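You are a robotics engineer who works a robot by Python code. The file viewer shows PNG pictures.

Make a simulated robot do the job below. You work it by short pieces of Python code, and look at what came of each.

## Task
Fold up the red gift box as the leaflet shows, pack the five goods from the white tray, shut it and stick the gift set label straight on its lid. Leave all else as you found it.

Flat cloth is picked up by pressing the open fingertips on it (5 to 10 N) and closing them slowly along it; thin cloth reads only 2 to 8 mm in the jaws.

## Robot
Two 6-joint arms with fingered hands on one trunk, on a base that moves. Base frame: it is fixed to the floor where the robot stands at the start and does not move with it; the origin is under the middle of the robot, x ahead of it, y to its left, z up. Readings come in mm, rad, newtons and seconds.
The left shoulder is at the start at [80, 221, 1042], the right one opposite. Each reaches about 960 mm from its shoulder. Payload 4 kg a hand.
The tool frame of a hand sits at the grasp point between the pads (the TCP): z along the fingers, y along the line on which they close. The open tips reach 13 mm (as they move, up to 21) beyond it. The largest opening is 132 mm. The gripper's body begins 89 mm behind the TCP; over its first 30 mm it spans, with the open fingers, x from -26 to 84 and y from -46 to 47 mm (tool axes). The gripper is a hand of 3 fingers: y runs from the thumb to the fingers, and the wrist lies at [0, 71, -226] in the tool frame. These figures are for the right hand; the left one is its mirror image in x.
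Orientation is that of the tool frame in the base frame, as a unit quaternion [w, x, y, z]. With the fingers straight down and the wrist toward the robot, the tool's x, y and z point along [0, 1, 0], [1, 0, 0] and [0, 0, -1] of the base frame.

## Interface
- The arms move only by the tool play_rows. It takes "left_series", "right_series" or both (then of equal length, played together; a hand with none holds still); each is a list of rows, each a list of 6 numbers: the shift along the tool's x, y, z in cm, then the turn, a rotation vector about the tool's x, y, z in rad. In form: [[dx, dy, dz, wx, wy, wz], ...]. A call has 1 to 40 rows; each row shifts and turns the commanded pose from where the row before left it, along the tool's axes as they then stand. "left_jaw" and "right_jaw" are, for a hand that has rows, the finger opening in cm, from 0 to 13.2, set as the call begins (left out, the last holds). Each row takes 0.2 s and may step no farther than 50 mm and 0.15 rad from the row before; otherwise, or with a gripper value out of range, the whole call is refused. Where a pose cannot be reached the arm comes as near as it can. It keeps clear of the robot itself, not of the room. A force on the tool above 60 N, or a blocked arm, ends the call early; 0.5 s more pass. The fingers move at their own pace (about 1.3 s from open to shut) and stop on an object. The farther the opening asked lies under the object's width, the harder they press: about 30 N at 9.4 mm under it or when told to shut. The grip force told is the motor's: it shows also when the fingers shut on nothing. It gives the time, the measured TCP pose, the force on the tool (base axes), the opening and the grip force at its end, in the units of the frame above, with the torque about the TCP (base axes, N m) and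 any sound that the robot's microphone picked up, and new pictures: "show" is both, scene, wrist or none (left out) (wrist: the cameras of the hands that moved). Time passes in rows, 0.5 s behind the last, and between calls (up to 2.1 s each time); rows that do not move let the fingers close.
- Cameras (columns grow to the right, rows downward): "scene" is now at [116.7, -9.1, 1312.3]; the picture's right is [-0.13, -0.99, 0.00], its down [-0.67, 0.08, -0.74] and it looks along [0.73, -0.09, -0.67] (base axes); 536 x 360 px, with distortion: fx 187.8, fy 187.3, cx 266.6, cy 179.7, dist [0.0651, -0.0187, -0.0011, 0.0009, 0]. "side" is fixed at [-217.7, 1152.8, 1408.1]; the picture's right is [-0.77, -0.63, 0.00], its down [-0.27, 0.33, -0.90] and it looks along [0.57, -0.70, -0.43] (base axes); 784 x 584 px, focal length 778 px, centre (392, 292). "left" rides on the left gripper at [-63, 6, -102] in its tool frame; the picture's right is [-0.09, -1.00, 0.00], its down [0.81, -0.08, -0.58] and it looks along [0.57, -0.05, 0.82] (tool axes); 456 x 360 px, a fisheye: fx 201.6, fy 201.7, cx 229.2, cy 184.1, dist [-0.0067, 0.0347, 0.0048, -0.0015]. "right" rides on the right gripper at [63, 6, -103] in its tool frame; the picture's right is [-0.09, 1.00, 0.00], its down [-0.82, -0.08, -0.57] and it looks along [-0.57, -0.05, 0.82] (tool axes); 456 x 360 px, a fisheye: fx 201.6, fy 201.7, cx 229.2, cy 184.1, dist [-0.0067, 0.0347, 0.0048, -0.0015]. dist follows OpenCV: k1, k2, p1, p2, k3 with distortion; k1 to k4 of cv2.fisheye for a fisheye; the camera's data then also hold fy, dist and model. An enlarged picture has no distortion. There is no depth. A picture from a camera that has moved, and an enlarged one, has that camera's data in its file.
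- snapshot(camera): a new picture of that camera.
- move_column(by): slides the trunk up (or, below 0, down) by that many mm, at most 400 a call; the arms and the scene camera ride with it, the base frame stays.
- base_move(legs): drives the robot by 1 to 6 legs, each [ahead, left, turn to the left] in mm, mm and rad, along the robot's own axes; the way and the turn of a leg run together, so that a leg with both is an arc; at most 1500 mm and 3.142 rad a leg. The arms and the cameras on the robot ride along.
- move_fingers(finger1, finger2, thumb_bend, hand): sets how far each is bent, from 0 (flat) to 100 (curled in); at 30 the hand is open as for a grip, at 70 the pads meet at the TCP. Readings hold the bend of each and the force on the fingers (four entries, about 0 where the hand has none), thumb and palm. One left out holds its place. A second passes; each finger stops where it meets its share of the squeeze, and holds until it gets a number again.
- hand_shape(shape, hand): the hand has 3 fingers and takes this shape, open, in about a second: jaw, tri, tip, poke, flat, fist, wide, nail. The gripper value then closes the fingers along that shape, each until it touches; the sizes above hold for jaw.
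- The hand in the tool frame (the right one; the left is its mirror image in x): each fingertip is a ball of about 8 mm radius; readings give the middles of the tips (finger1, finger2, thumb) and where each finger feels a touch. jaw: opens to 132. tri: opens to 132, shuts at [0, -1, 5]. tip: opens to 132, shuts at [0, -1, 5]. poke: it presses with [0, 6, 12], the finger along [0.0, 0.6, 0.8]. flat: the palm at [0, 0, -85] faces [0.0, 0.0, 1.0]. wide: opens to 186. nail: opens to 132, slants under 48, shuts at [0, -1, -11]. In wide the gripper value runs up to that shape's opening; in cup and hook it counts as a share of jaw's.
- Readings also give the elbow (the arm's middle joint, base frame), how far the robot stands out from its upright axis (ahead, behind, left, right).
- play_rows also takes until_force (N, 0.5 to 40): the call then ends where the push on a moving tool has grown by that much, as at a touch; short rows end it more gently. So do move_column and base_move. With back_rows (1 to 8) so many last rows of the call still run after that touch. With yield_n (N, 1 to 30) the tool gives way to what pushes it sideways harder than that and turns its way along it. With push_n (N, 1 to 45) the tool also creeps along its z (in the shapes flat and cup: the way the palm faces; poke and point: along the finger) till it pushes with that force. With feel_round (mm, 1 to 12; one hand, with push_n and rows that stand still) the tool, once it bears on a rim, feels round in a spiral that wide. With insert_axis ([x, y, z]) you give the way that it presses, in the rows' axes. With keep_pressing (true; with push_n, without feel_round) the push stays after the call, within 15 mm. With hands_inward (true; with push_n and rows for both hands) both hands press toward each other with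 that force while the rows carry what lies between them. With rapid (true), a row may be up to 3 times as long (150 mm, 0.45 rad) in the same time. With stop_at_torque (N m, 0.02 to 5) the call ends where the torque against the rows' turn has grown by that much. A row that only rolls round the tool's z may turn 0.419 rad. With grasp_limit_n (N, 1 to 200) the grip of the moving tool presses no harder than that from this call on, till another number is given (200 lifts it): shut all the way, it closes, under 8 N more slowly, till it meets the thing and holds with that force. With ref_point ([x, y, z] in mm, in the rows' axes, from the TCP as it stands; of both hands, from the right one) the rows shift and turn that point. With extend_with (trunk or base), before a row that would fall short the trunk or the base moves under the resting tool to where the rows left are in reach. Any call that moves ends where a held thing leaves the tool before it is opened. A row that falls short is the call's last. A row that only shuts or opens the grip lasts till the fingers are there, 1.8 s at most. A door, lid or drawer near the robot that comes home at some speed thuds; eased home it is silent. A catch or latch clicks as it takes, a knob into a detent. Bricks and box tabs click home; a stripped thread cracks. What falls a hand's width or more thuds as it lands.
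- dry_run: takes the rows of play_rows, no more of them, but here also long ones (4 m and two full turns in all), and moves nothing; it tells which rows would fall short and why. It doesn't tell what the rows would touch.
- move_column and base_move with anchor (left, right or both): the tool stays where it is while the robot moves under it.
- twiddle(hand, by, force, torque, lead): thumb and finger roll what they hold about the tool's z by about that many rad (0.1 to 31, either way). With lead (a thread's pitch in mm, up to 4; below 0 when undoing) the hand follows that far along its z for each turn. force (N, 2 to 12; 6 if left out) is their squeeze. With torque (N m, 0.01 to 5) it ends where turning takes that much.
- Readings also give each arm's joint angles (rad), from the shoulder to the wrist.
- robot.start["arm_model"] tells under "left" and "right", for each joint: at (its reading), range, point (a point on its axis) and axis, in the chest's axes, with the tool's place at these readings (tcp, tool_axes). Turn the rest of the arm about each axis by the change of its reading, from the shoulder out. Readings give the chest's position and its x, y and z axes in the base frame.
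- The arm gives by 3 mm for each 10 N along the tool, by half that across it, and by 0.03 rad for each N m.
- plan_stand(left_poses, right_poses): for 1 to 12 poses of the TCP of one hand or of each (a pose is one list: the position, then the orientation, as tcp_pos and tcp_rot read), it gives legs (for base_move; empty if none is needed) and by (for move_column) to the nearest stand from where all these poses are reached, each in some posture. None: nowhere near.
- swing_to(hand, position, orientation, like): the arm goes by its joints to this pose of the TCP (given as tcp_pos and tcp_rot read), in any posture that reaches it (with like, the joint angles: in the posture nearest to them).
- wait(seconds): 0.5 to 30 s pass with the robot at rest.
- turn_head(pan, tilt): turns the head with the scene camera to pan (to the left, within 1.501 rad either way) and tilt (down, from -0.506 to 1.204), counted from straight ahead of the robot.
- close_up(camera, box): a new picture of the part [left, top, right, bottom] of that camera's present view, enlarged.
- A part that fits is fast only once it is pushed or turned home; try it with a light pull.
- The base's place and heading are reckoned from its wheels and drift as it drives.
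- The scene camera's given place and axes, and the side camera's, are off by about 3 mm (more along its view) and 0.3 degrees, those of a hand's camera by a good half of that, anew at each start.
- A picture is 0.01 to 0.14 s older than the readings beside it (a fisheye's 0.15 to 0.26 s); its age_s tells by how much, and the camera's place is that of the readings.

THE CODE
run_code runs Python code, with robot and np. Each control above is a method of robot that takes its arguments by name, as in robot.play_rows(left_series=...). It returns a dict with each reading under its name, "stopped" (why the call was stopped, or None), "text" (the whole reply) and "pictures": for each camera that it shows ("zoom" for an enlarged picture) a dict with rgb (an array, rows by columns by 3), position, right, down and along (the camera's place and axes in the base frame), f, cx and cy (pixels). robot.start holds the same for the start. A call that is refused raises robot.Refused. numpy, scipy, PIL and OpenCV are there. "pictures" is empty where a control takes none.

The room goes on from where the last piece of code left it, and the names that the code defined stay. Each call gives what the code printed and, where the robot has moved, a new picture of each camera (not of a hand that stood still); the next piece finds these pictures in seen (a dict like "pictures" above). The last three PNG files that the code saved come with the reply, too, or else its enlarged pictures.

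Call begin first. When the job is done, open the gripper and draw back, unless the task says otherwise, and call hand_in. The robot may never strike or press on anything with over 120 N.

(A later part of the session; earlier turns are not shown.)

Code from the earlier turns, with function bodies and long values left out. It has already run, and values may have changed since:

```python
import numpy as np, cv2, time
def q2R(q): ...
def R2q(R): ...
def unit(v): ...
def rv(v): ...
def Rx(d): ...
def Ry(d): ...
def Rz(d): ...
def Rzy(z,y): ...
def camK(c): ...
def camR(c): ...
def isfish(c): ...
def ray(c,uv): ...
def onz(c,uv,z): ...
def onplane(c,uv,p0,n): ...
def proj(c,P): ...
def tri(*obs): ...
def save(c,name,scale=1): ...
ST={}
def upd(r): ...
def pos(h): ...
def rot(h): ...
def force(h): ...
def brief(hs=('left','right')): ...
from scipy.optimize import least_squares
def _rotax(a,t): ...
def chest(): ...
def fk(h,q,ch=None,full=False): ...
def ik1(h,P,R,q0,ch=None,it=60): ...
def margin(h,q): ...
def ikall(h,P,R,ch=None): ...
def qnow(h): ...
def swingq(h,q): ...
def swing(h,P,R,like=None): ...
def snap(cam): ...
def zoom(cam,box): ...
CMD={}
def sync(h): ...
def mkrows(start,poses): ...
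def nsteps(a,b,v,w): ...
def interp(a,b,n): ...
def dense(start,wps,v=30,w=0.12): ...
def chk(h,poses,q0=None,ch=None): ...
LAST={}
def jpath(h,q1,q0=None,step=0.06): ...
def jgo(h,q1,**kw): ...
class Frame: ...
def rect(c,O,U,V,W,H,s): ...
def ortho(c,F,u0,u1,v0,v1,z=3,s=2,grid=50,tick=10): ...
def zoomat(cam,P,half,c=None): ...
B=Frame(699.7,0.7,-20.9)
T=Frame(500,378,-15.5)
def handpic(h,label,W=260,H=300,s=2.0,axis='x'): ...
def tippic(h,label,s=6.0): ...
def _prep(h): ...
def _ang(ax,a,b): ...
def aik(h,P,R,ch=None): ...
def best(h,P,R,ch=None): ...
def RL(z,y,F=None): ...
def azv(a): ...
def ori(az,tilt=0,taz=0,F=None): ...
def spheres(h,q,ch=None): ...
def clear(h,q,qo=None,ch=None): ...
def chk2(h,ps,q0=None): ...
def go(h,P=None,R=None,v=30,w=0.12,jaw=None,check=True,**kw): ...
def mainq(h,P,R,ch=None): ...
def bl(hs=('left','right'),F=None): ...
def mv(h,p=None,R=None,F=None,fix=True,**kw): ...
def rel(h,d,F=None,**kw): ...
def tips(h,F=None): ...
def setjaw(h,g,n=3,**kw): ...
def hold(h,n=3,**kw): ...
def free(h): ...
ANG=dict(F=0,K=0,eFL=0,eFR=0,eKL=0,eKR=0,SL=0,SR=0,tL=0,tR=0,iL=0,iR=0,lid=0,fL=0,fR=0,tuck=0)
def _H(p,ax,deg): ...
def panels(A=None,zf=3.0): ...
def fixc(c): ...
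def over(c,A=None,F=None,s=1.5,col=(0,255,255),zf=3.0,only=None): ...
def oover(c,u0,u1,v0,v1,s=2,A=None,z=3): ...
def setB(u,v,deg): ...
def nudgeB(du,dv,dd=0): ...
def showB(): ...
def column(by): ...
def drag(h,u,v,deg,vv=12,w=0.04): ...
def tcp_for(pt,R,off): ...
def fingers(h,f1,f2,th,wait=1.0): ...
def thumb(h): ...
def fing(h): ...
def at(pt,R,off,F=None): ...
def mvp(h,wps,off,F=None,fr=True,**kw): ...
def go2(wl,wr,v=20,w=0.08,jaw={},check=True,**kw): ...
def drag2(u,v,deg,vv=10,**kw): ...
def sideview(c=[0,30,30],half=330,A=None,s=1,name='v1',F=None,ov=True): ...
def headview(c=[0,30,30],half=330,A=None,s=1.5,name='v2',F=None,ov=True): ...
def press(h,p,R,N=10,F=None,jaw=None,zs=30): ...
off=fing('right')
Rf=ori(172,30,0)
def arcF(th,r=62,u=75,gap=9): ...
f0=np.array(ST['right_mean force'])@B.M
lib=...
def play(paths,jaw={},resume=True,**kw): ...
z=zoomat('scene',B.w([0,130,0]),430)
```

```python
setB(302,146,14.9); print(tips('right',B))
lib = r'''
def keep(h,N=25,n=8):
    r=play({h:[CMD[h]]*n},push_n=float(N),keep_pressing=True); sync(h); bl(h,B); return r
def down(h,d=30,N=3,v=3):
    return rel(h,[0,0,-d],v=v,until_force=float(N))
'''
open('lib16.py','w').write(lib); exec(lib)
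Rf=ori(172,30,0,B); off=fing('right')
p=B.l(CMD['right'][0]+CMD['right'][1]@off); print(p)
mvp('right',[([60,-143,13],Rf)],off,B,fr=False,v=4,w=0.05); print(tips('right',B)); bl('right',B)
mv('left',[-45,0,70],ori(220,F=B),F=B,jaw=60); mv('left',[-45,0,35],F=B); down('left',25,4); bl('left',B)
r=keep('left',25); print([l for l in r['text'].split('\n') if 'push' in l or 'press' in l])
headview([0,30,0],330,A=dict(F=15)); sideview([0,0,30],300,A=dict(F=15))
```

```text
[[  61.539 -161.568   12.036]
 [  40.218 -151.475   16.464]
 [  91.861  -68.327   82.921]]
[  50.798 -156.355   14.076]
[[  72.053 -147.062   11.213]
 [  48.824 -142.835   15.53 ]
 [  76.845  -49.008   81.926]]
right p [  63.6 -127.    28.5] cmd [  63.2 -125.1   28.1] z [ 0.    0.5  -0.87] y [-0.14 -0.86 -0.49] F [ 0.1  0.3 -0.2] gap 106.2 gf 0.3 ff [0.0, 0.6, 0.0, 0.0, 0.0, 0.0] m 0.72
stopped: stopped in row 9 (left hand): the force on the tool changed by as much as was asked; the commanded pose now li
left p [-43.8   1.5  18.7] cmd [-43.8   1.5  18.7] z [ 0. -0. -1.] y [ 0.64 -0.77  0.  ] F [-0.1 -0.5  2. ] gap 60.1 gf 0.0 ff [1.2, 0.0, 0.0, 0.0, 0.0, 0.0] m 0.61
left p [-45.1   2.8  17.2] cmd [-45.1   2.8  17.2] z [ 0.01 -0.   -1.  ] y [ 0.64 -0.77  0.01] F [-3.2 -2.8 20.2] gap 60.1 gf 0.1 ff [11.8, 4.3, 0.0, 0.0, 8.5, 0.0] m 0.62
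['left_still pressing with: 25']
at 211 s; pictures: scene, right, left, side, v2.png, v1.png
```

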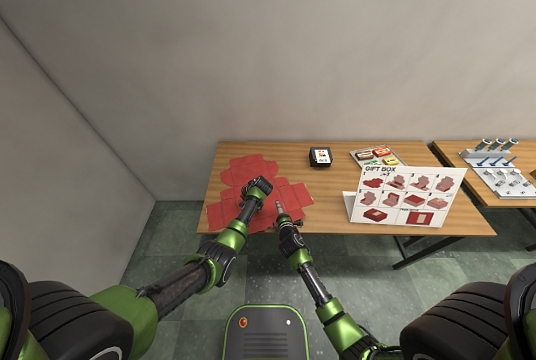

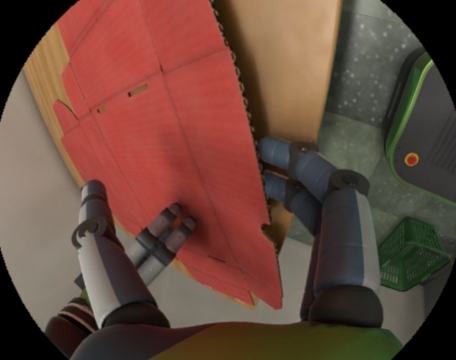

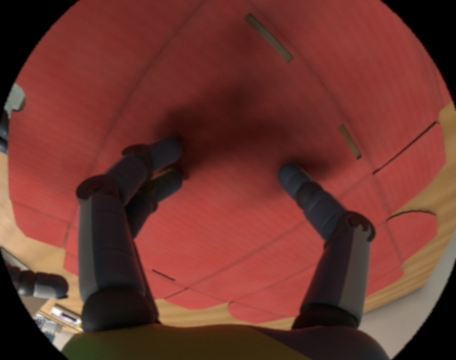

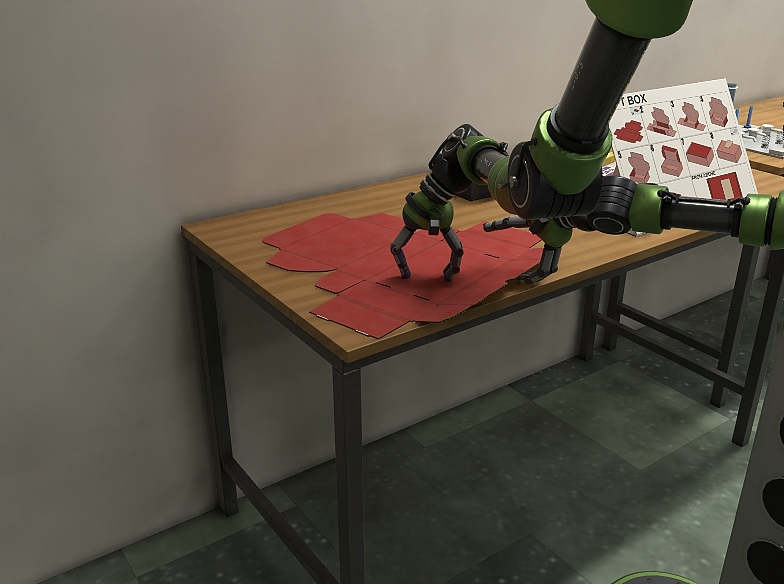

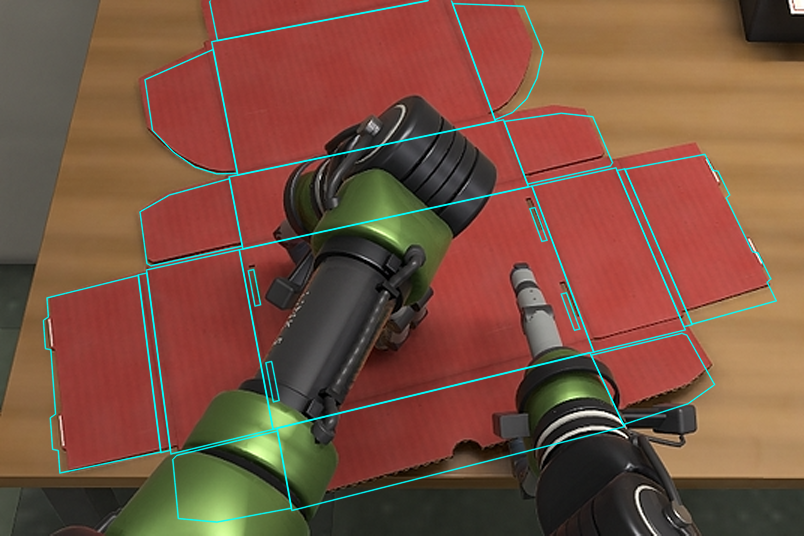

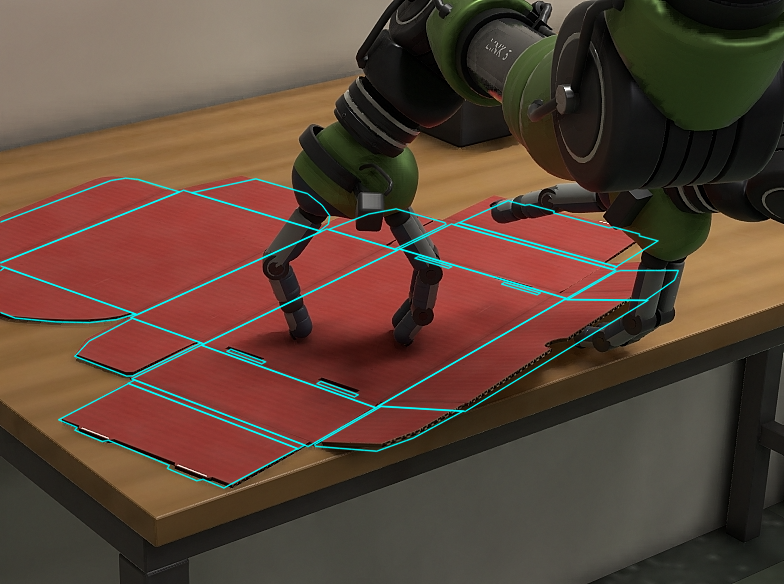

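```python
nudgeB(-1,6,1.5); Rf=ori(172,30,0,B)
def stepfold(h,pts,R,off,v=8,holder=None):
    for t,p in pts:
        mvp(h,[(p,R)],off,B,fr=False,v=v); hold(h,4)
        o='left' if h=='right' else 'right'
        print(t,'F',(np.array(ST.get(h+'_mean force'))@B.M).round(1),ST[h+'_finger forces'],'at',B.l(pos(h)+rot(h)@off).round(1),'| hold',(force(o)@B.M).round(1),B.l(pos(o)).round(1))
        if holder is not None and (force(o)[2]<10 or abs(B.l(pos(o))[2]-holder)>4): print('hold lost'); break
stepfold('right',[(t,arcF(t,r=62,u=60)) for t in(20,30,45,60)],Rf,off,holder=17)
sideview([0,-30,30],250,A=dict(F=60))
```

```text
20 F [-0.9 -1.9 -2. ] [0.0, 2.6, 0.1, 0.1, 0.0, 0.1] at [  60.  -145.6   14. ] | hold [-4.5 -3.5 23.9] [-44.2  -1.8  17.1]
30 F [-1.2 -1.2 -3.7] [0.1, 3.7, 0.0, 0.2, 0.0, 0.0] at [  60.6 -142.1   24. ] | hold [-4.2 -3.2 23.8] [-44.3  -1.7  17.1]
45 F [ 0.5 -2.2 -4. ] [1.5, 2.8, 0.0, 0.1, 0.0, 0.1] at [  60.3 -133.5   39.9] | hold [-4.5 -2.3 23.5] [-41.2  -3.4  16.7]
60 F [ 1.  -2.7 -3.6] [1.4, 2.7, 0.0, 0.0, 0.0, 0.1] at [  59.9 -121.    51.4] | hold [-3.3 -3.3 25.1] [-41.4  -2.9  16.8]
at 219 s; pictures: scene, right, side, v1.png
```

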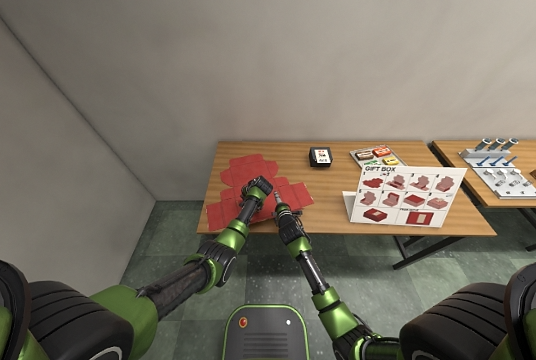

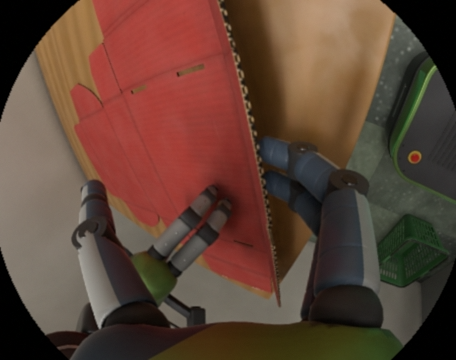

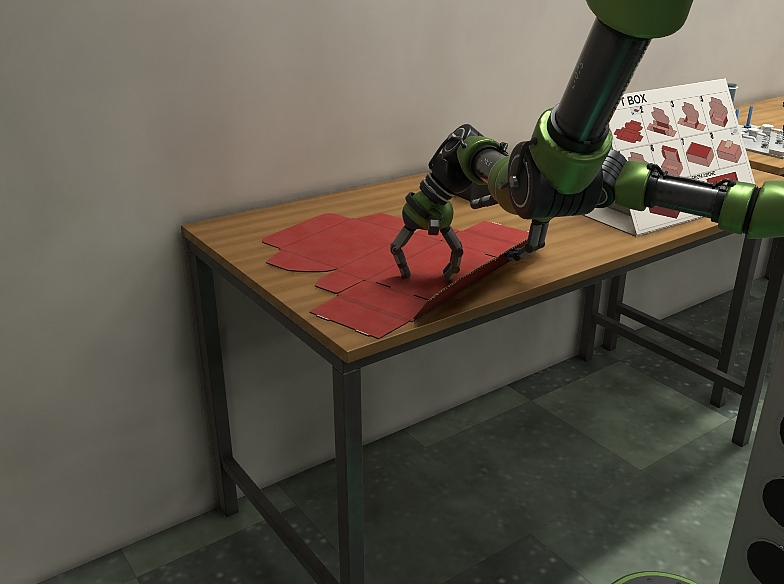

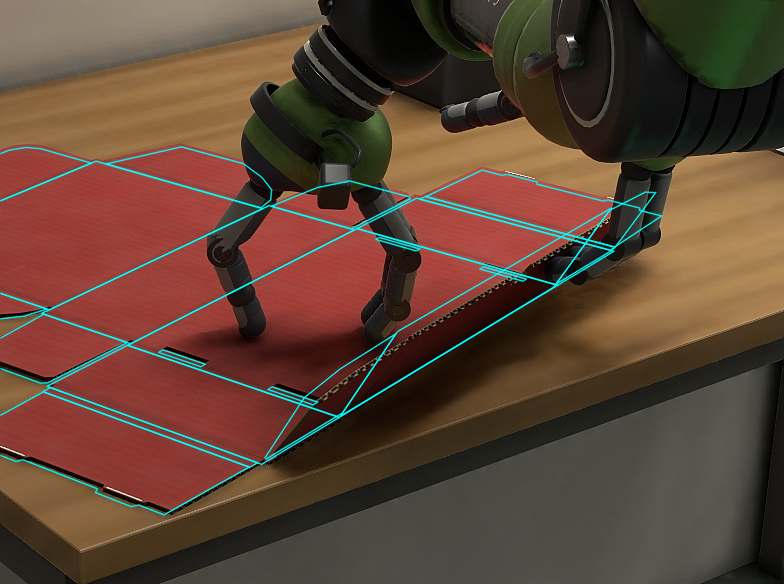

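```python
stepfold('right',[(t,arcF(t,r=62,u=60)) for t in(75,90,100,108)],Rf,off,holder=17)
z=sideview([-100,-60,30],150,A=dict(F=100),name='v0')
mvp('right',[(arcF(t,r=62,u=60),Rf) for t in(90,70,55)],off,B,fr=False,v=8)
z=sideview([-100,-60,30],150,A=dict(F=80))
```

```text
75 F [ 0.5 -3.2 -3.2] [1.4, 2.5, 0.1, 0.0, 0.1, 0.1] at [  59.  -107.7   61. ] | hold [-2.9 -3.1 25.8] [-41.3  -3.1  17. ]
90 F [-0.3 -3.9 -2.2] [1.3, 2.3, 0.0, 0.0, 0.0, 0.0] at [ 60.1 -92.1  64.2] | hold [-1.7 -2.6 22.8] [-41.1  -3.   16.5]
100 F [-0.2 -3.7 -1.2] [1.1, 2.2, 0.0, 0.1, 0.0, 0.1] at [ 60.7 -81.1  67.2] | hold [-2.4 -2.7 24.4] [-41.2  -2.9  17. ]
(resume after held-stop) 108 F [-0.8 -5.2  2.5] [0.1, 5.5, 0.0, 0.0, 0.0, 0.0] at [ 57.7 -72.   65.3] | hold [-1.1 -1.5 23.4] [-41.1  -2.8  16.8]
at 230 s; pictures: scene, right, side, v0.png, v1.png
```

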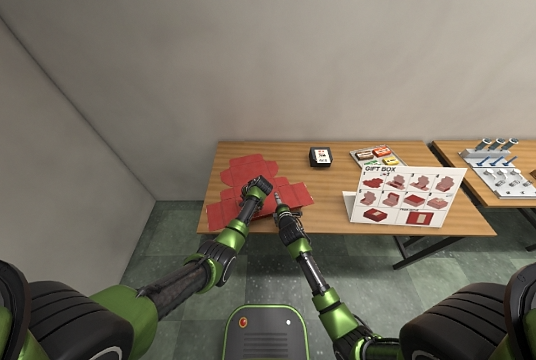

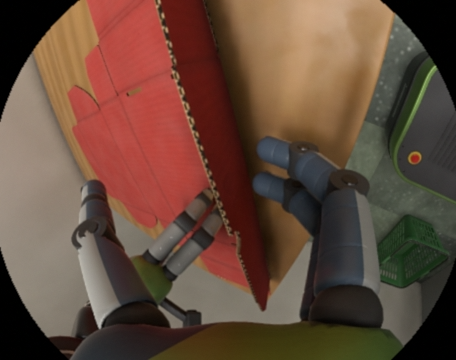

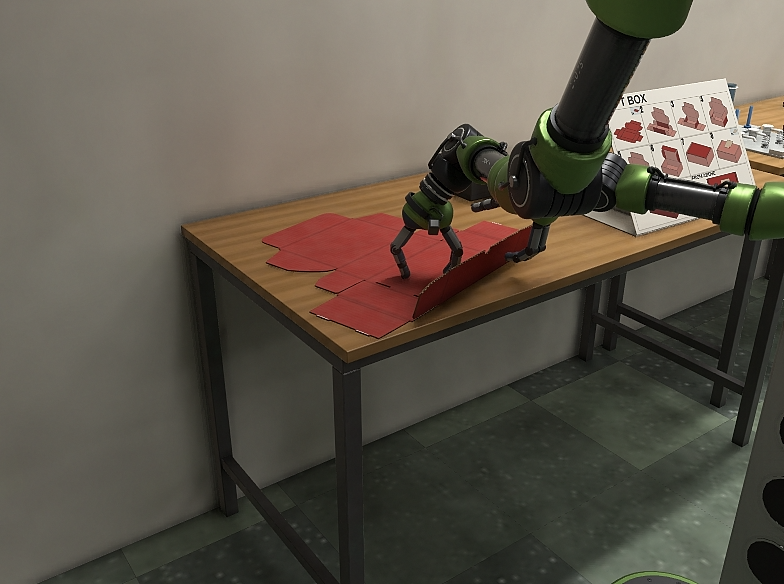

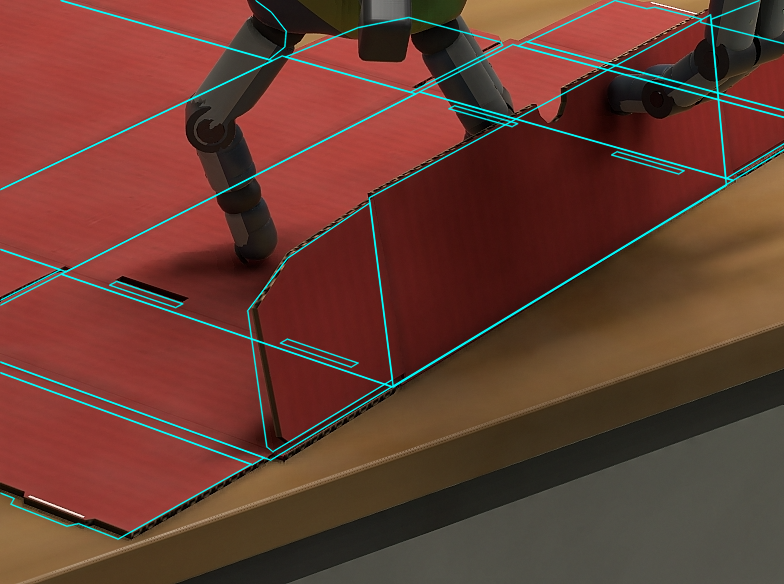

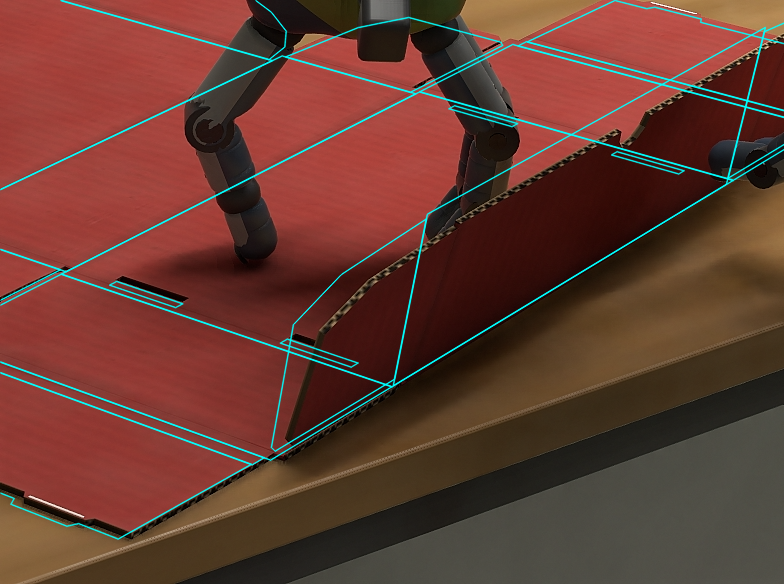

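```python
lib = r'''
def ppt(name,u,v,A,zf=3.0):
    M=panels(A)[name][1]; return (M@[u,v,zf,1])[:3]
def fit(obs,free_,A=None,apply=False):
    """obs: (cam,(px,py),panel,(u,v[,z])) ; free_: names of angles and/or du dv dd"""
    A=dict(A or {}); x0=[A.get(k,ANG.get(k,0)) for k in free_]
    def res(x):
        d=dict(zip(free_,x)); a=dict(A); a.update({k:v for k,v in d.items() if k in ANG})
        p=B.w([d.get('du',0),d.get('dv',0),0]); F=Frame(p[0],p[1],B.deg+d.get('dd',0),B.O[2]); PP=panels(a); r=[]
        for c,uv,n,f in obs:
            c=fixc(c); X=F.w((PP[n][1]@[f[0],f[1],f[2] if len(f)>2 else 3.0,1])[:3])
            r+=list((proj(c,X)-uv)*np.linalg.norm(X-c['position'])/c['f'])
        return np.array(r)
    s=least_squares(res,np.array(x0,float)+1e-3); d=dict(zip(free_,s.x.round(1)))
    print({k:float(v) for k,v in d.items()},'res mm',s.fun.round(1))
    if apply:
        nudgeB(d.get('du',0),d.get('dv',0),d.get('dd',0)); ANG.update({k:float(v) for k,v in d.items() if k in ANG})
    return d
'''
open('lib17.py','w').write(lib); exec(lib)
o=[(z,(122,277),'base',(-117.5,60)),(z,(188,298),'base',(-117.5,26)),(z,(128,533),'iL',(-282,-76)),(z,(66,267),'eKL',(-123,85)),(z,(499,43),'eKR',(198,85)),(z,(318,331),'eFL',(-201,-141)),(z,(619,130),'F',(-10,-158)),(z,(286,437),'eFL',(-201,-88))]
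fit(o,['du','dv','dd','F'],dict(F=72),apply=True)
fit([(z,(253,303),'eFL',(-201,-141)),(z,(531,104),'F',(-10,-158))],['F'],dict(F=100))
upd(robot.wait(seconds=20)); z2=sideview([-100,-60,30],150); showB()
```

```text
{'du': 4.8, 'dv': 1.9, 'dd': 0.6, 'F': 72.0} res mm [-0.2  0.  -0.   0.4  0.6  0.1 -0.4 -0.5  0.5 -1.1  1.  -0.6 -0.  -0.6 -1.4  1.8]
{'F': 102.7} res mm [-0.7  0.6  0.5 -0.7]
B in T [303.6 154.7   0. ] 17.0
at 250 s; pictures: scene, side, v1.png
```

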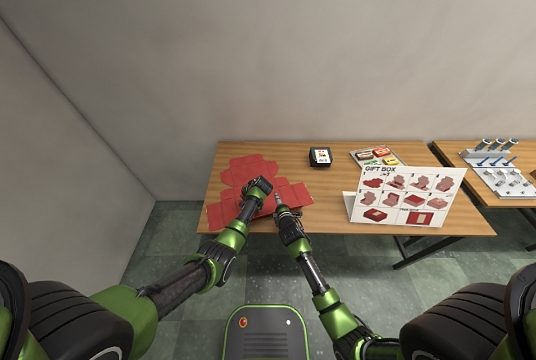

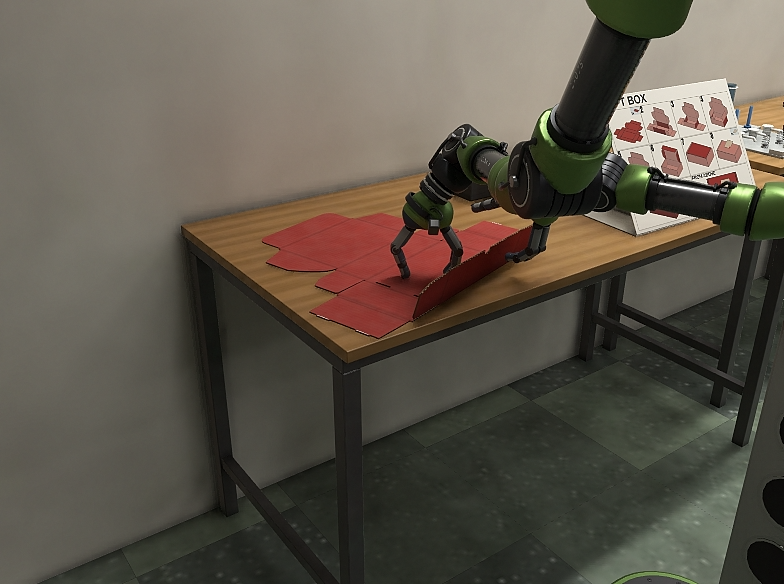

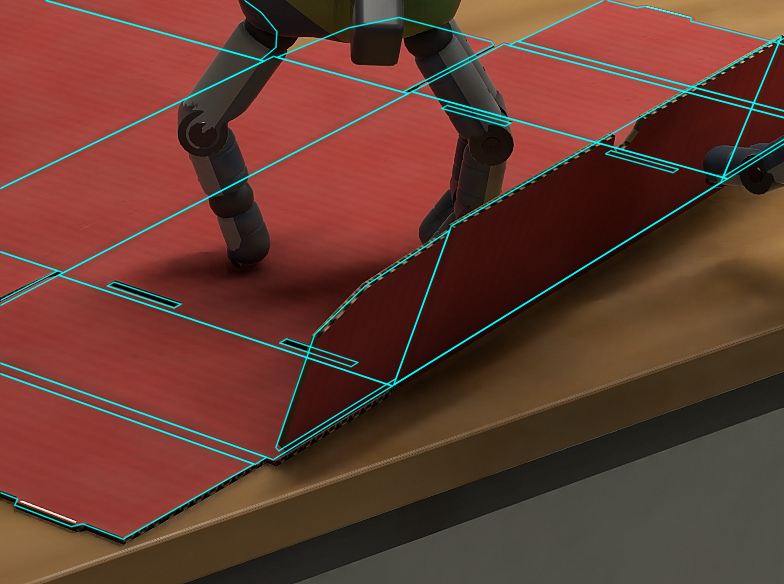

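```python
Rf=ori(172,30,0,B)
mvp('right',[(arcF(55,r=62,u=92),Rf)],off,B)
sync('left'); rel('left',[0,0,20]); mv('left',[-50,32,35],ori(218,F=B),F=B); down('left',25,4); keep('left',25)
print(mvp('right',[(arcF(t,r=62,u=92),Rf) for t in(75,90,105,126)],off,B,dry=True))
stepfold('right',[(t,arcF(t,r=62,u=92)) for t in(80,100,113,125)],Rf,off,holder=17)
z0=sideview([-100,-60,30],150,A=dict(F=120),name='v0')
mvp('right',[(arcF(t,r=62,u=92),Rf) for t in(110,90,70)],off,B,fr=False,v=8)
z=sideview([-100,-60,30],150,A=dict(F=90))
```

```text
stopped: stopped in row 8 (left hand): the force on the tool changed by as much as was asked; the commanded pose now li
left p [-51.6  33.2  16.5] cmd [-51.6  33.2  16.5] z [ 0.   -0.01 -1.  ] y [ 0.61 -0.79  0.01] F [-4.  -4.7 20.2] gap 59.7 gf 0.1 ff [10.2, 11.0, 0.1, 0.0, 5.7, 0.1] m 0.71
{'e': 0.0, 'm': 0.13, 'jump': 0.09, 'arm': 42, 'room': 128, 'q': array([-0.29,  0.04,  0.  ,  1.59, -0.2 , -0.42, -2.86])}
80 F [ 0.1 -1.1 -1.2] [0.0, 1.1, 0.1, 0.0, 0.1, 0.0] at [  89.7 -101.2   58.9] | hold [-6.1 -6.9 24.8] [-51.5  33.3  16.4]
100 F [ 0.6 -2.8 -0.2] [0.0, 2.6, 0.0, 0.0, 0.0, 0.1] at [ 89.1 -81.5  63.5] | hold [-3.3 -4.7 22.8] [-51.5  33.6  16.5]
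113 F [-0.7 -4.   0.1] [0.0, 3.4, 0.1, 0.0, 0.1, 0.0] at [ 89.2 -66.6  62.1] | hold [-2.5 -4.6 24.3] [-50.3  33.4  17.8]
125 F [-0.3 -4.   1.6] [0.9, 3.1, 0.1, 0.1, 0.1, 0.1] at [ 90.6 -53.6  56.8] | hold [-0.5 -2.9 23.6] [-50.1  33.7  17.9]
(resume after held-stop)
at 268 s; pictures: scene, right, left, side, v0.png, v1.png
```

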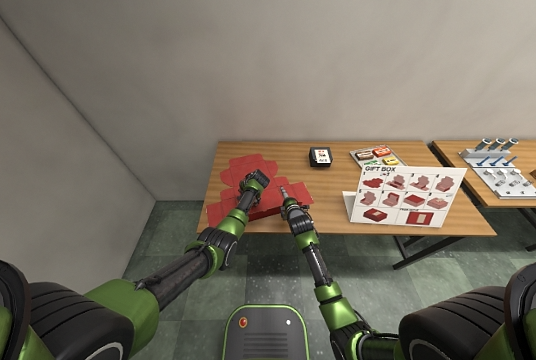

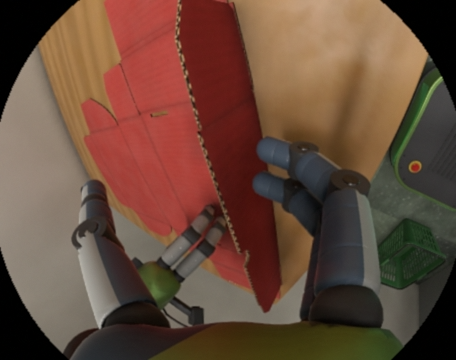

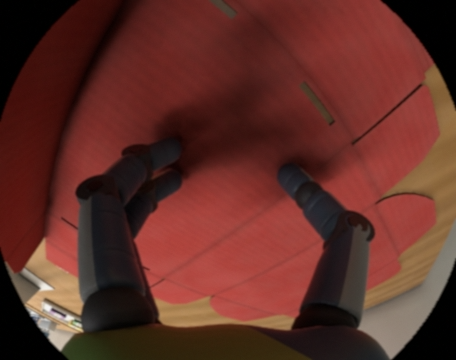

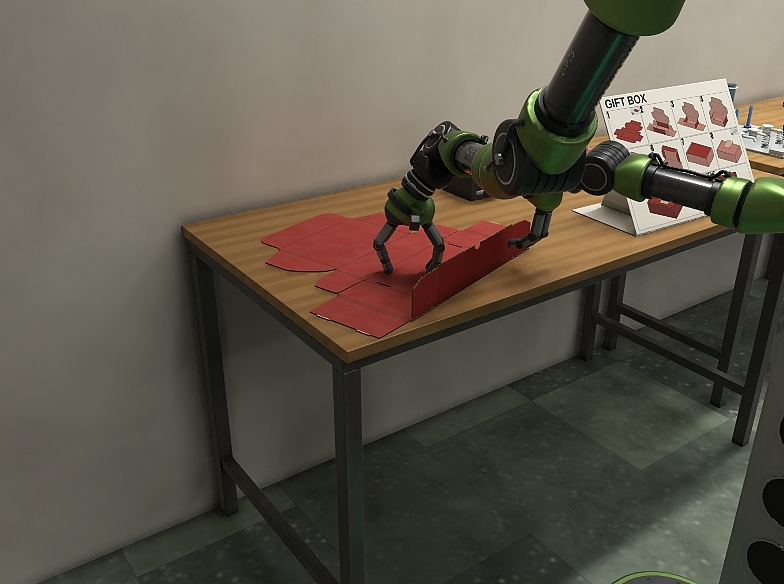

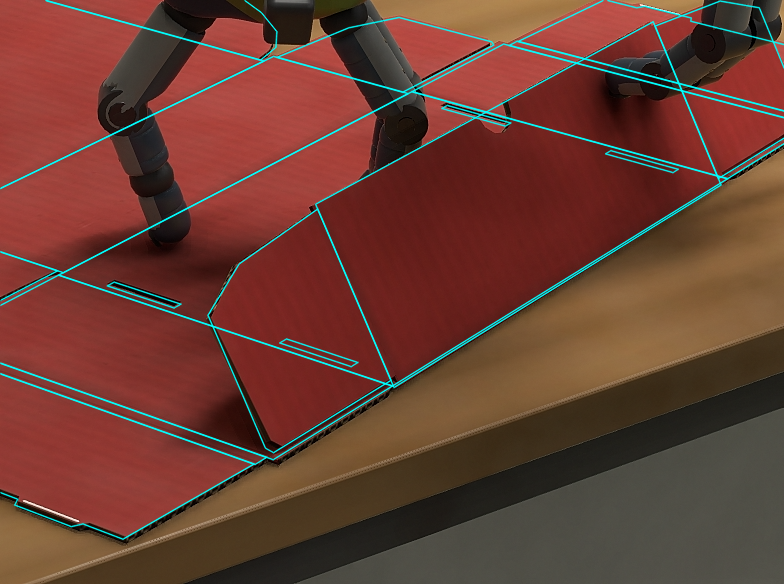

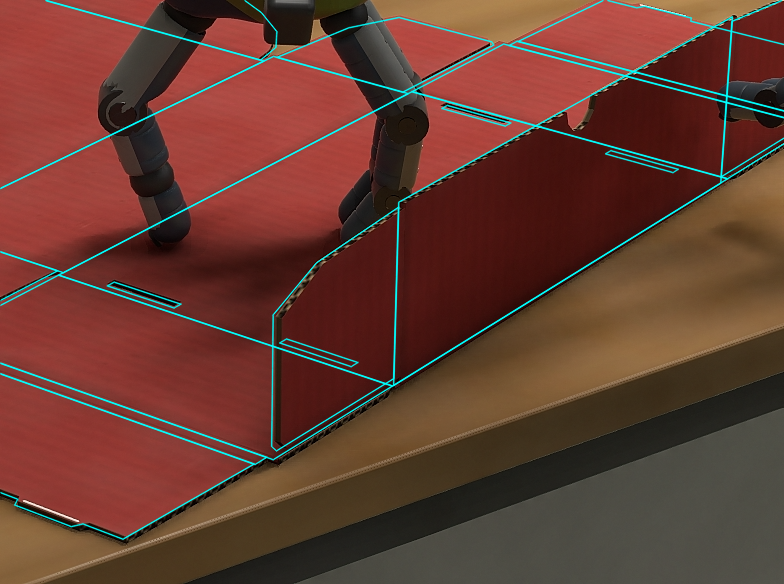

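```python
ANG['F']=89
mv('right',[520,-60,170],ori(155)); 
sync('left'); rel('left',[0,0,90])
mv('left',[-38,-82,115],ori(180,F=B),F=B,jaw=45); mv('left',[-38,-82,52],F=B); bl('left',B)
setjaw('left',0,n=5,grasp_limit_n=20); bl('left',B); print(tips('left',B))
drag('left',250,153,19,vv=8); hold('left'); bl('left',B)
sideview([0,30,30],330)
```

```text
left p [-38.1 -82.   52.9] cmd [-38. -82.  52.] z [-0.  0. -1.] y [ 0. -1. -0.] F [-0.1 -0.2  0.2] gap 43.8 gf 0.1 ff [0.0, 0.1, 0.0, 0.0, 0.1, 0.0] m 0.67
left p [-37.9 -82.2  52.6] cmd [-38. -82.  52.] z [-0.  0. -1.] y [ 0. -1. -0.] F [-0.2 -0.1  0.1] gap 0.1 gf 20.1 ff [8.5, 8.9, 0.0, 0.0, 17.1, 0.0] m 0.67
[[-49.923 -89.208  47.486]
 [-25.523 -89.255  47.053]
 [-37.749 -75.391  49.429]]
left p [-36.9 -81.9  51.5] cmd [-38. -82.  52.] z [-0. -0. -1.] y [ 0. -1.  0.] F [1.1 0.  1.7] gap 0.4 gf 20.2 ff [8.2, 11.2, 0.0, 0.0, 19.4, 0.1] m 0.6
at 279 s; pictures: scene, right, left, side, v1.png
```

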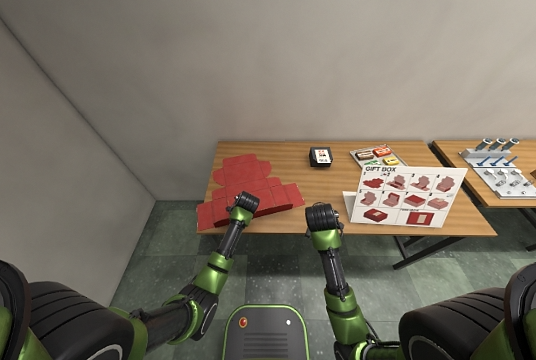

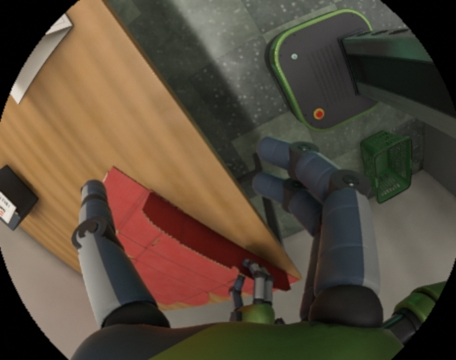

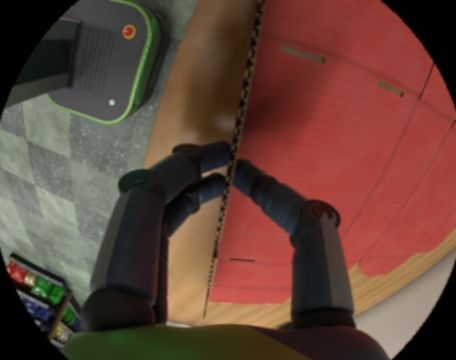

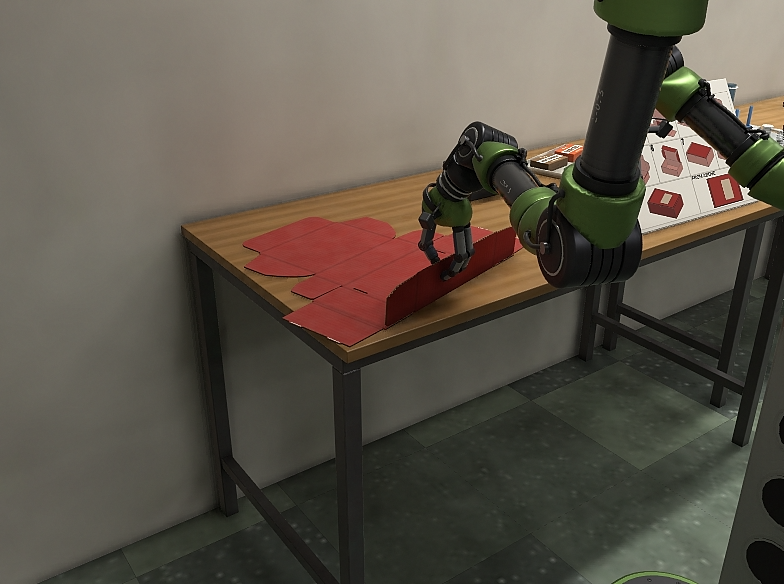

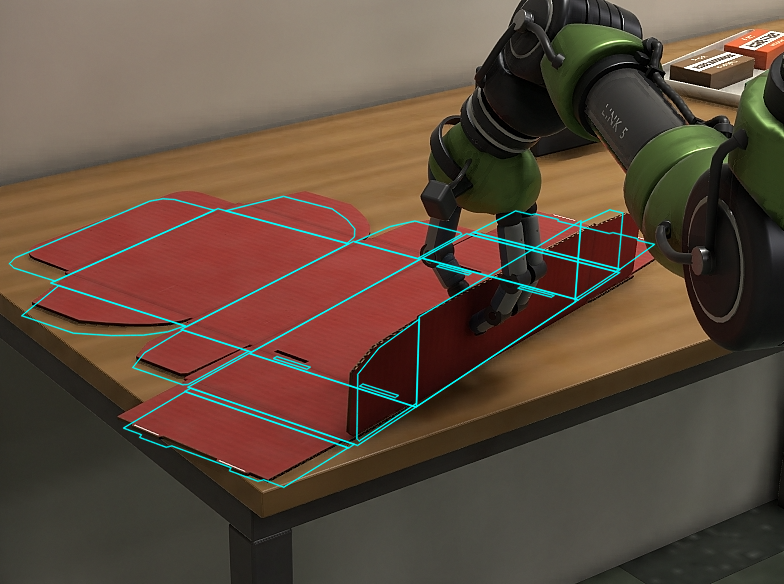

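```python
drag('left',168,150,23,vv=8); hold('left')
setjaw('left',45,n=4); rel('left',[0,0,80]); mv('left',[-10,-80,150],ori(200))
z=zoomat('scene',T.w([150,230,0]),430); save(ortho(z,T,-150,450,-50,560,z=3,s=2),'o1')
zs=sideview([0,30,30],330)
```

```text
Traceback (most recent call last):
  File "code43", line 2, in <module>
    setjaw('left',45,n=4); rel('left',[0,0,80]); mv('left',[-10,-80,150],ori(200))
                                                 ~~^^^^^^^^^^^^^^^^^^^^^^^^^^^^^^^
Exception: bad path {'e': 0.176, 'm': 0.0, 'jump': 0.1, 'arm': 225, 'room': 206, 'q': array([ 0.38, -0.23,  0.  ,  2.29,  0.02, -1.36, -3.  ])}
at 285 s; pictures: scene, left, side
```

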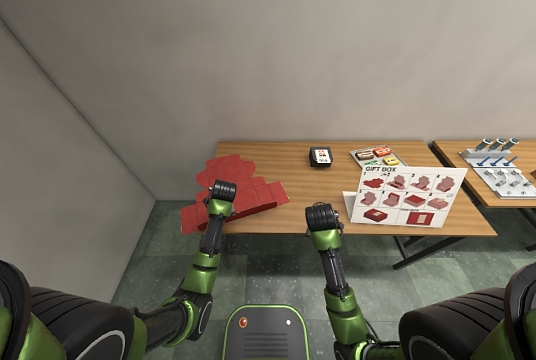

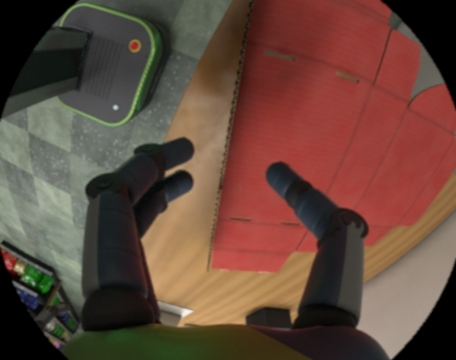

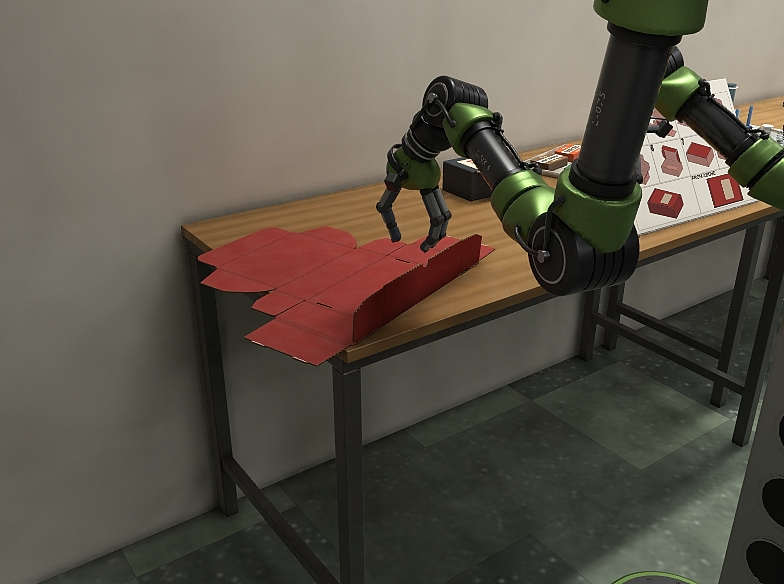

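```python
mv('left',[120,-60,170],ori(215))
zs=sideview([-40,60,30],300)
def chestat(u,v,hd,z):
    p=T.w([u,v,0]); return (np.array([p[0],p[1],z]),Rz(T.deg+hd))
def Rpush(yaw=25,el=20,F=None):
    a,e=np.radians(yaw),np.radians(el); return RL([np.cos(a)*np.cos(e),np.sin(a)*np.cos(e),-np.sin(e)],[np.sin(a),-np.cos(a),0],F or B)
def arcK(th,r=133,u=-152,gap=9):
    t=np.radians(th); return np.array([u,82+r*np.cos(t)+gap*np.sin(t),1.5+r*np.sin(t)-gap*np.cos(t)])
offU=np.array([12,73.5,5.])
res=[]
for u in(120,200,280):
  for v in(-350,-300):
    for hd in(0,12,24):
      for zc_ in(1250,1320,1390):
        ch=chestat(u,v,hd,zc_)
        def mm(h,P,R):
            s=aik(h,P,R,ch)
            if not s: return -9
            q=s[int(np.argmin([abs(q[4]) for q in s]))]; return min(margin(h,q),abs(q[5])+0.1)
        a=min(mm('left',*at(arcK(t),Rpush(),offU,B)) for t in(0,45,90,135))
        b1=mm('right',B.w([-20,-25,17]),ori(145,F=B)); b2=mm('right',B.w([250,0,17]),ori(160,F=B))
        res.append((round(min(a,b1,b2),2),u,v,hd,zc_,round(a,2),round(b1,2),round(b2,2)))
for r_ in sorted(res,reverse=True)[:12]: print(r_)
print(T.l(np.r_[ST['robot x, y, heading'][:2],0]))
```

```text
(0.29, 120, -300, 24, 1390, np.float64(0.31), 0.46, 0.29)
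(0.19, 120, -350, 24, 1320, np.float64(0.28), 0.37, 0.19)
(0.17, 120, -300, 12, 1390, np.float64(0.27), 0.56, 0.17)
(0.15, 120, -350, 24, 1250, np.float64(0.39), 0.22, 0.15)
(0.14, 120, -350, 12, 1390, np.float64(0.31), 0.66, 0.14)
(0.12, 120, -300, 24, 1250, 0.29, 0.12, 0.18)
(0.09, 120, -300, 12, 1250, 0.2, 0.24, 0.09)
(0.09, 120, -300, 0, 1390, 0.24, 0.68, 0.09)
(0.07, 120, -350, 12, 1250, 0.29, 0.35, 0.07)
(0.07, 120, -350, 0, 1390, 0.29, 0.65, 0.07)
(0.03, 280, -350, 0, 1320, 0.11, 0.5, 0.03)
(0.03, 120, -300, 12, 1320, 0.03, 0.39, 0.13)
[ 336.19 -476.59 -800.  ]
at 287 s; pictures: scene, left, side, v1.png
```

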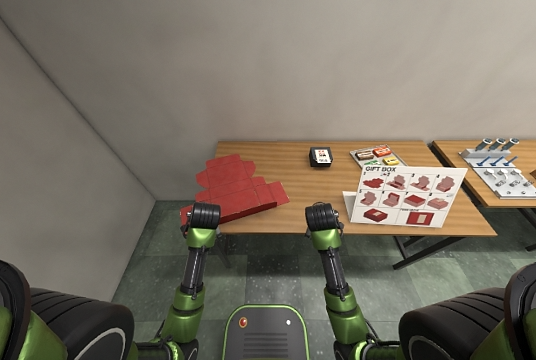

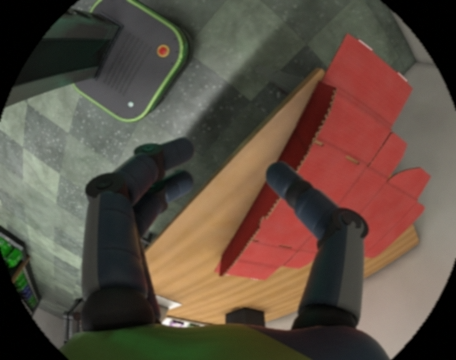

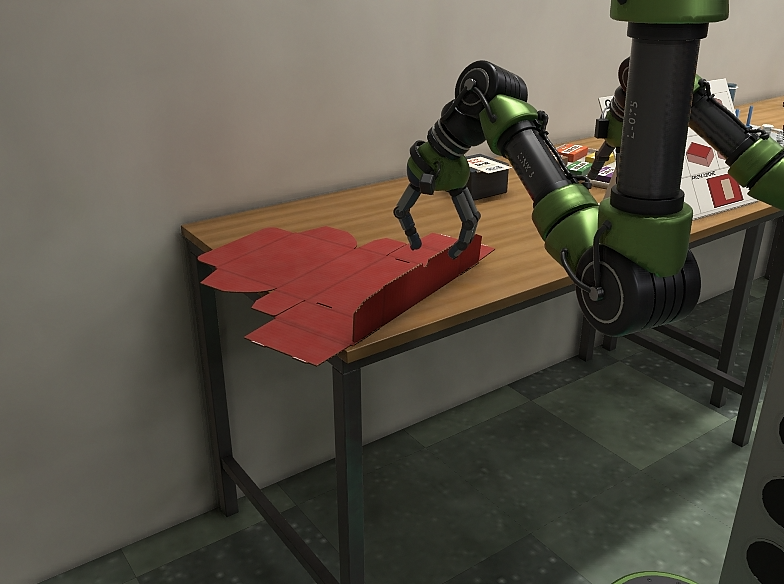

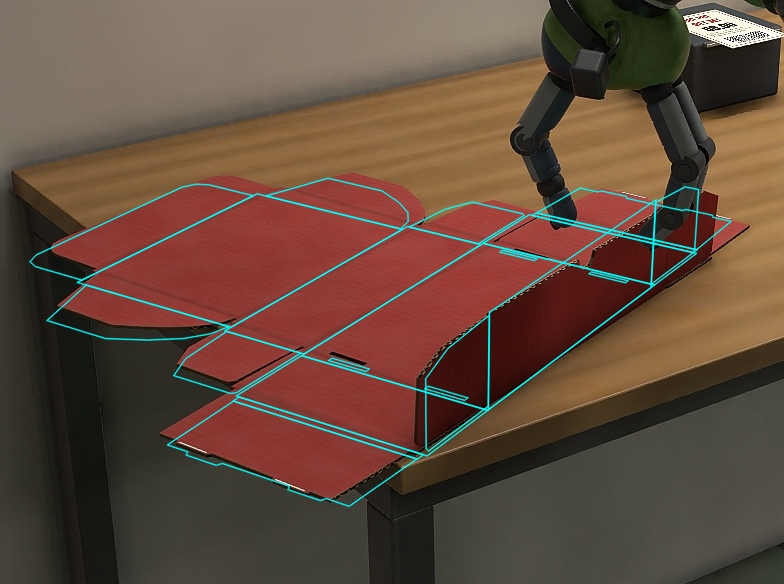

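```python
o=[(zs,(329,353),'base',(-117.5,60)),(zs,(366,363),'base',(-117.5,26)),(zs,(303,347),'eKL',(-123,85)),(zs,(750,224),'iR',(282,-76)),(zs,(605,191),'iR',(282,76)),(zs,(58,305),'fL',(-181,287)),(zs,(716,193),'eFR',(201,-141))]
fit(o,['du','dv','dd'],apply=True); showB()
print('edge in B',B.l(T.w([-3,200,0])),B.l(T.w([-3,400,0])))
for st in[(160,-330,10,1380),(160,-330,20,1380),(100,-330,10,1380),(220,-300,20,1380)]:
    ch=chestat(*st); print(st)
    for yaw,el in((25,20),(10,30),(25,35)):
        print('  L',yaw,el,[ (mainq('left',*at(arcK(t),Rpush(yaw,el),offU,B),ch)[3:].round(1).tolist() if aik('left',*at(arcK(t),Rpush(yaw,el),offU,B),ch) else None) for t in(0,60,135)])
    for p,az in(([-20,-25,17],145),([250,0,17],140),([250,0,17],160)):
        print('  R',p,az,mainq('right',B.w(p),ori(az,F=B),ch).round(2))
```

```text
{'du': 3.5, 'dv': -1.7, 'dd': -4.0} res mm [ 1.7 -1.   0.3  0.5 -1.4 -1.   1.3  2.2 -0.6 -1.5  0.7  0.9 -2.   0.6]
B in T [171.9 149.8   0. ] 19.0
edge in B [-149.015  104.4      0.   ] [-83.902 293.504   0.   ]
(160, -330, 10, 1380)
  L 25 20 [[0.7, -1.1, 0.4, -0.8], [1.5, 0.9, -0.5, -2.7], [1.9, 0.9, -0.4, -2.8]]
  L 10 30 [[0.5, -1.6, 0.5, -0.6], [1.4, 0.8, -0.8, -2.9], [1.9, 0.8, -0.8, -2.8]]
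  L 25 35 [[1.0, 0.8, -0.3, -2.9], [1.7, 0.3, -0.7, -2.4], [2.0, 0.3, -0.6, -2.3]]
  R [-20, -25, 17] 145 [-0.52 -0.09  0.    1.88 -0.57 -1.39 -2.18]
  R [250, 0, 17] 140 [ 0.22  0.    0.    1.79 -0.23 -1.13 -2.8 ]
  R [250, 0, 17] 160 [ 0.29 -0.01  0.    1.8   0.07 -1.1   3.04]
(160, -330, 20, 1380)
  L 25 20 [None, [1.4, 0.9, -0.4, -2.7], [1.8, 0.8, -0.4, -2.6]]
  L 10 30 [None, [1.3, 0.9, -0.7, -2.9], [1.8, 0.8, -0.7, -2.8]]
  L 25 35 [[0.8, 1.0, -0.2, -3.1], [1.5, 0.3, -0.6, -2.3], [2.0, 0.2, -0.6, -2.2]]
  R [-20, -25, 17] 145 [-0.36 -0.2   0.    1.98 -0.58 -1.39 -2.17]
  R [250, 0, 17] 140 [ 0.47 -0.08  0.    1.88 -0.18 -1.12 -2.87]
  R [250, 0, 17] 160 [ 0.54 -0.09  0.    1.88  0.12 -1.11  2.95]
(100, -330, 10, 1380)
  L 25 20 [[0.8, -1.0, 0.3, -0.9], [1.6, 0.6, -0.4, -2.4], [1.9, 0.3, -0.2, -2.1]]
  L 10 30 [[0.7, 1.5, -0.4, 2.7], [1.5, 0.7, -0.7, -2.7], [1.9, 0.6, -0.6, -2.6]]
  L 25 35 [[1.1, 0.5, -0.2, -2.5], [1.7, 0.1, -0.6, -2.1], [2.1, -0.1, -0.6, -1.9]]
  R [-20, -25, 17] 145 [-0.37 -0.18  0.    1.97 -0.51 -1.31 -2.3 ]
  R [250, 0, 17] 140 [ 0.38  0.02  0.    1.77 -0.12 -1.1  -2.96]
  R [250, 0, 17] 160 [ 0.44  0.02  0.    1.76  0.18 -1.11  2.87]
(220, -300, 20, 1380)
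  L 25 20 [[0.4, -1.0, 0.5, -1.0], [1.4, 1.0, -0.5, -2.9], [1.8, 1.1, -0.6, -3.0]]
  L 10 30 [None, [1.3, 0.9, -0.8, -3.0], [1.8, 0.9, -0.9, -3.0]]
  L 25 35 [[0.8, 1.1, -0.4, 3.1], [1.6, 0.5, -0.7, -2.6], [2.0, 0.5, -0.7, -2.6]]
  R [-20, -25, 17] 145 [-0.56 -0.13  0.    1.93 -0.64 -1.51 -2.01]
  R [250, 0, 17] 140 [ 0.29 -0.17  0.    1.96 -0.3  -1.16 -2.69]
  R [250, 0, 17] 160 [ 0.37 -0.18  0.    1.97 -0.   -1.09  3.14]
at 287 s; pictures: none, as the robot has not moved
```

```python
lib = r'''
def robotT():
    x,y,h=ST['robot x, y, heading']; p=T.l([x,y,0]); return p[0],p[1],np.degrees(h)-T.deg
def drive(u,v,hd=None,order='tm'):
    x,y,h=ST['robot x, y, heading']; h1=h if hd is None else np.radians(T.deg+hd); d=T.w([u,v,0])-[x,y,0]
    hh=h1 if order=='tm' else h
    mvl=[float(d[0]*np.cos(hh)+d[1]*np.sin(hh)),float(-d[0]*np.sin(hh)+d[1]*np.cos(hh)),0]; tl=[0,0,float(h1-h)]
    legs=[mvl] if abs(h1-h)<0.01 else ([tl,mvl] if order=='tm' else [mvl,tl])
    r=upd(robot.base_move(legs=legs)); sync('left'); sync('right'); print('drive',r['stopped'],np.round(robotT(),1)); return r
def jplan(h,q1,mid=None):
    """joint path that crosses the wrist singularity cleanly"""
    q0=qnow(h); q1=np.array(q1,float); qs=[q0]
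    if q0[5]*q1[5]<0:
        a=q0.copy(); a[5]=np.sign(q1[5])*0.6; qs.append(a)
    for m in (mid or []): qs.append(np.array(m,float))
    qs.append(q1); ps=[]; Q=[]
    for a,b in zip(qs[:-1],qs[1:]):
        ps+=jpath(h,b,a); n=int(np.abs(b-a).max()/0.1)+1; Q+=[a+(b-a)*i/n for i in range(n+1)]
    c=np.array([clear(h,q) for q in Q]).min(0); tp=T.l(np.array([p for p,_ in ps]))
    print(h,len(ps),'rows; clear arm %.0f room %.0f'%tuple(c),'tcp range',tp.min(0).round(),tp.max(0).round())
    return ps
'''
open('lib18.py','w').write(lib); exec(lib)
mv('left',[100,-80,260],ori(215)); mv('right',[520,-80,260],ori(150))
drive(140,-320,8); column(-60); bl()
print(chest()[0])
for t in(0,60,135): print(aik('left',*at(arcK(t,u=-140),Rpush(10,28),offU,B)))
```

```text
drive None [ 136.4 -317.1    8.2]
left p [-150.9   41.9  202. ] cmd [-150.9   41.9  202. ] z [-0.  0. -1.] y [ 0.69 -0.73 -0.  ] F [-0.4 -0.1 -0.7] gap 44.5 gf 0.1 ff [0.0, 0.1, 0.0, 0.0, 0.1, 0.0] m 0.04
right p [266.1  99.9 202. ] cmd [266.1  99.9 202. ] z [ 0.  0. -1.] y [-0.37 -0.93 -0.  ] F [0. 1. 0.] gap 105.6 gf 0.1 ff [0.1, 0.1, 0.1, 0.1, 0.0, 0.0] m 0.05
[ 160.   326.5 1363.1]
[array([ 0.113,  0.401,  0.   ,  0.849, -1.756,  0.532, -0.337]), array([ 0.113,  0.401,  0.   ,  0.849,  1.385, -0.532,  2.805])]
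[array([ 0.103,  0.145,  0.   ,  1.569, -2.334,  0.747,  0.369]), array([ 0.103,  0.145,  0.   ,  1.569,  0.807, -0.747, -2.772])]
[array([ 0.054, -0.286,  0.   ,  1.985, -2.367,  0.702,  0.405]), array([ 0.054, -0.286,  0.   ,  1.985,  0.774, -0.702, -2.737])]
at 295 s; pictures: scene, right, left, side
```

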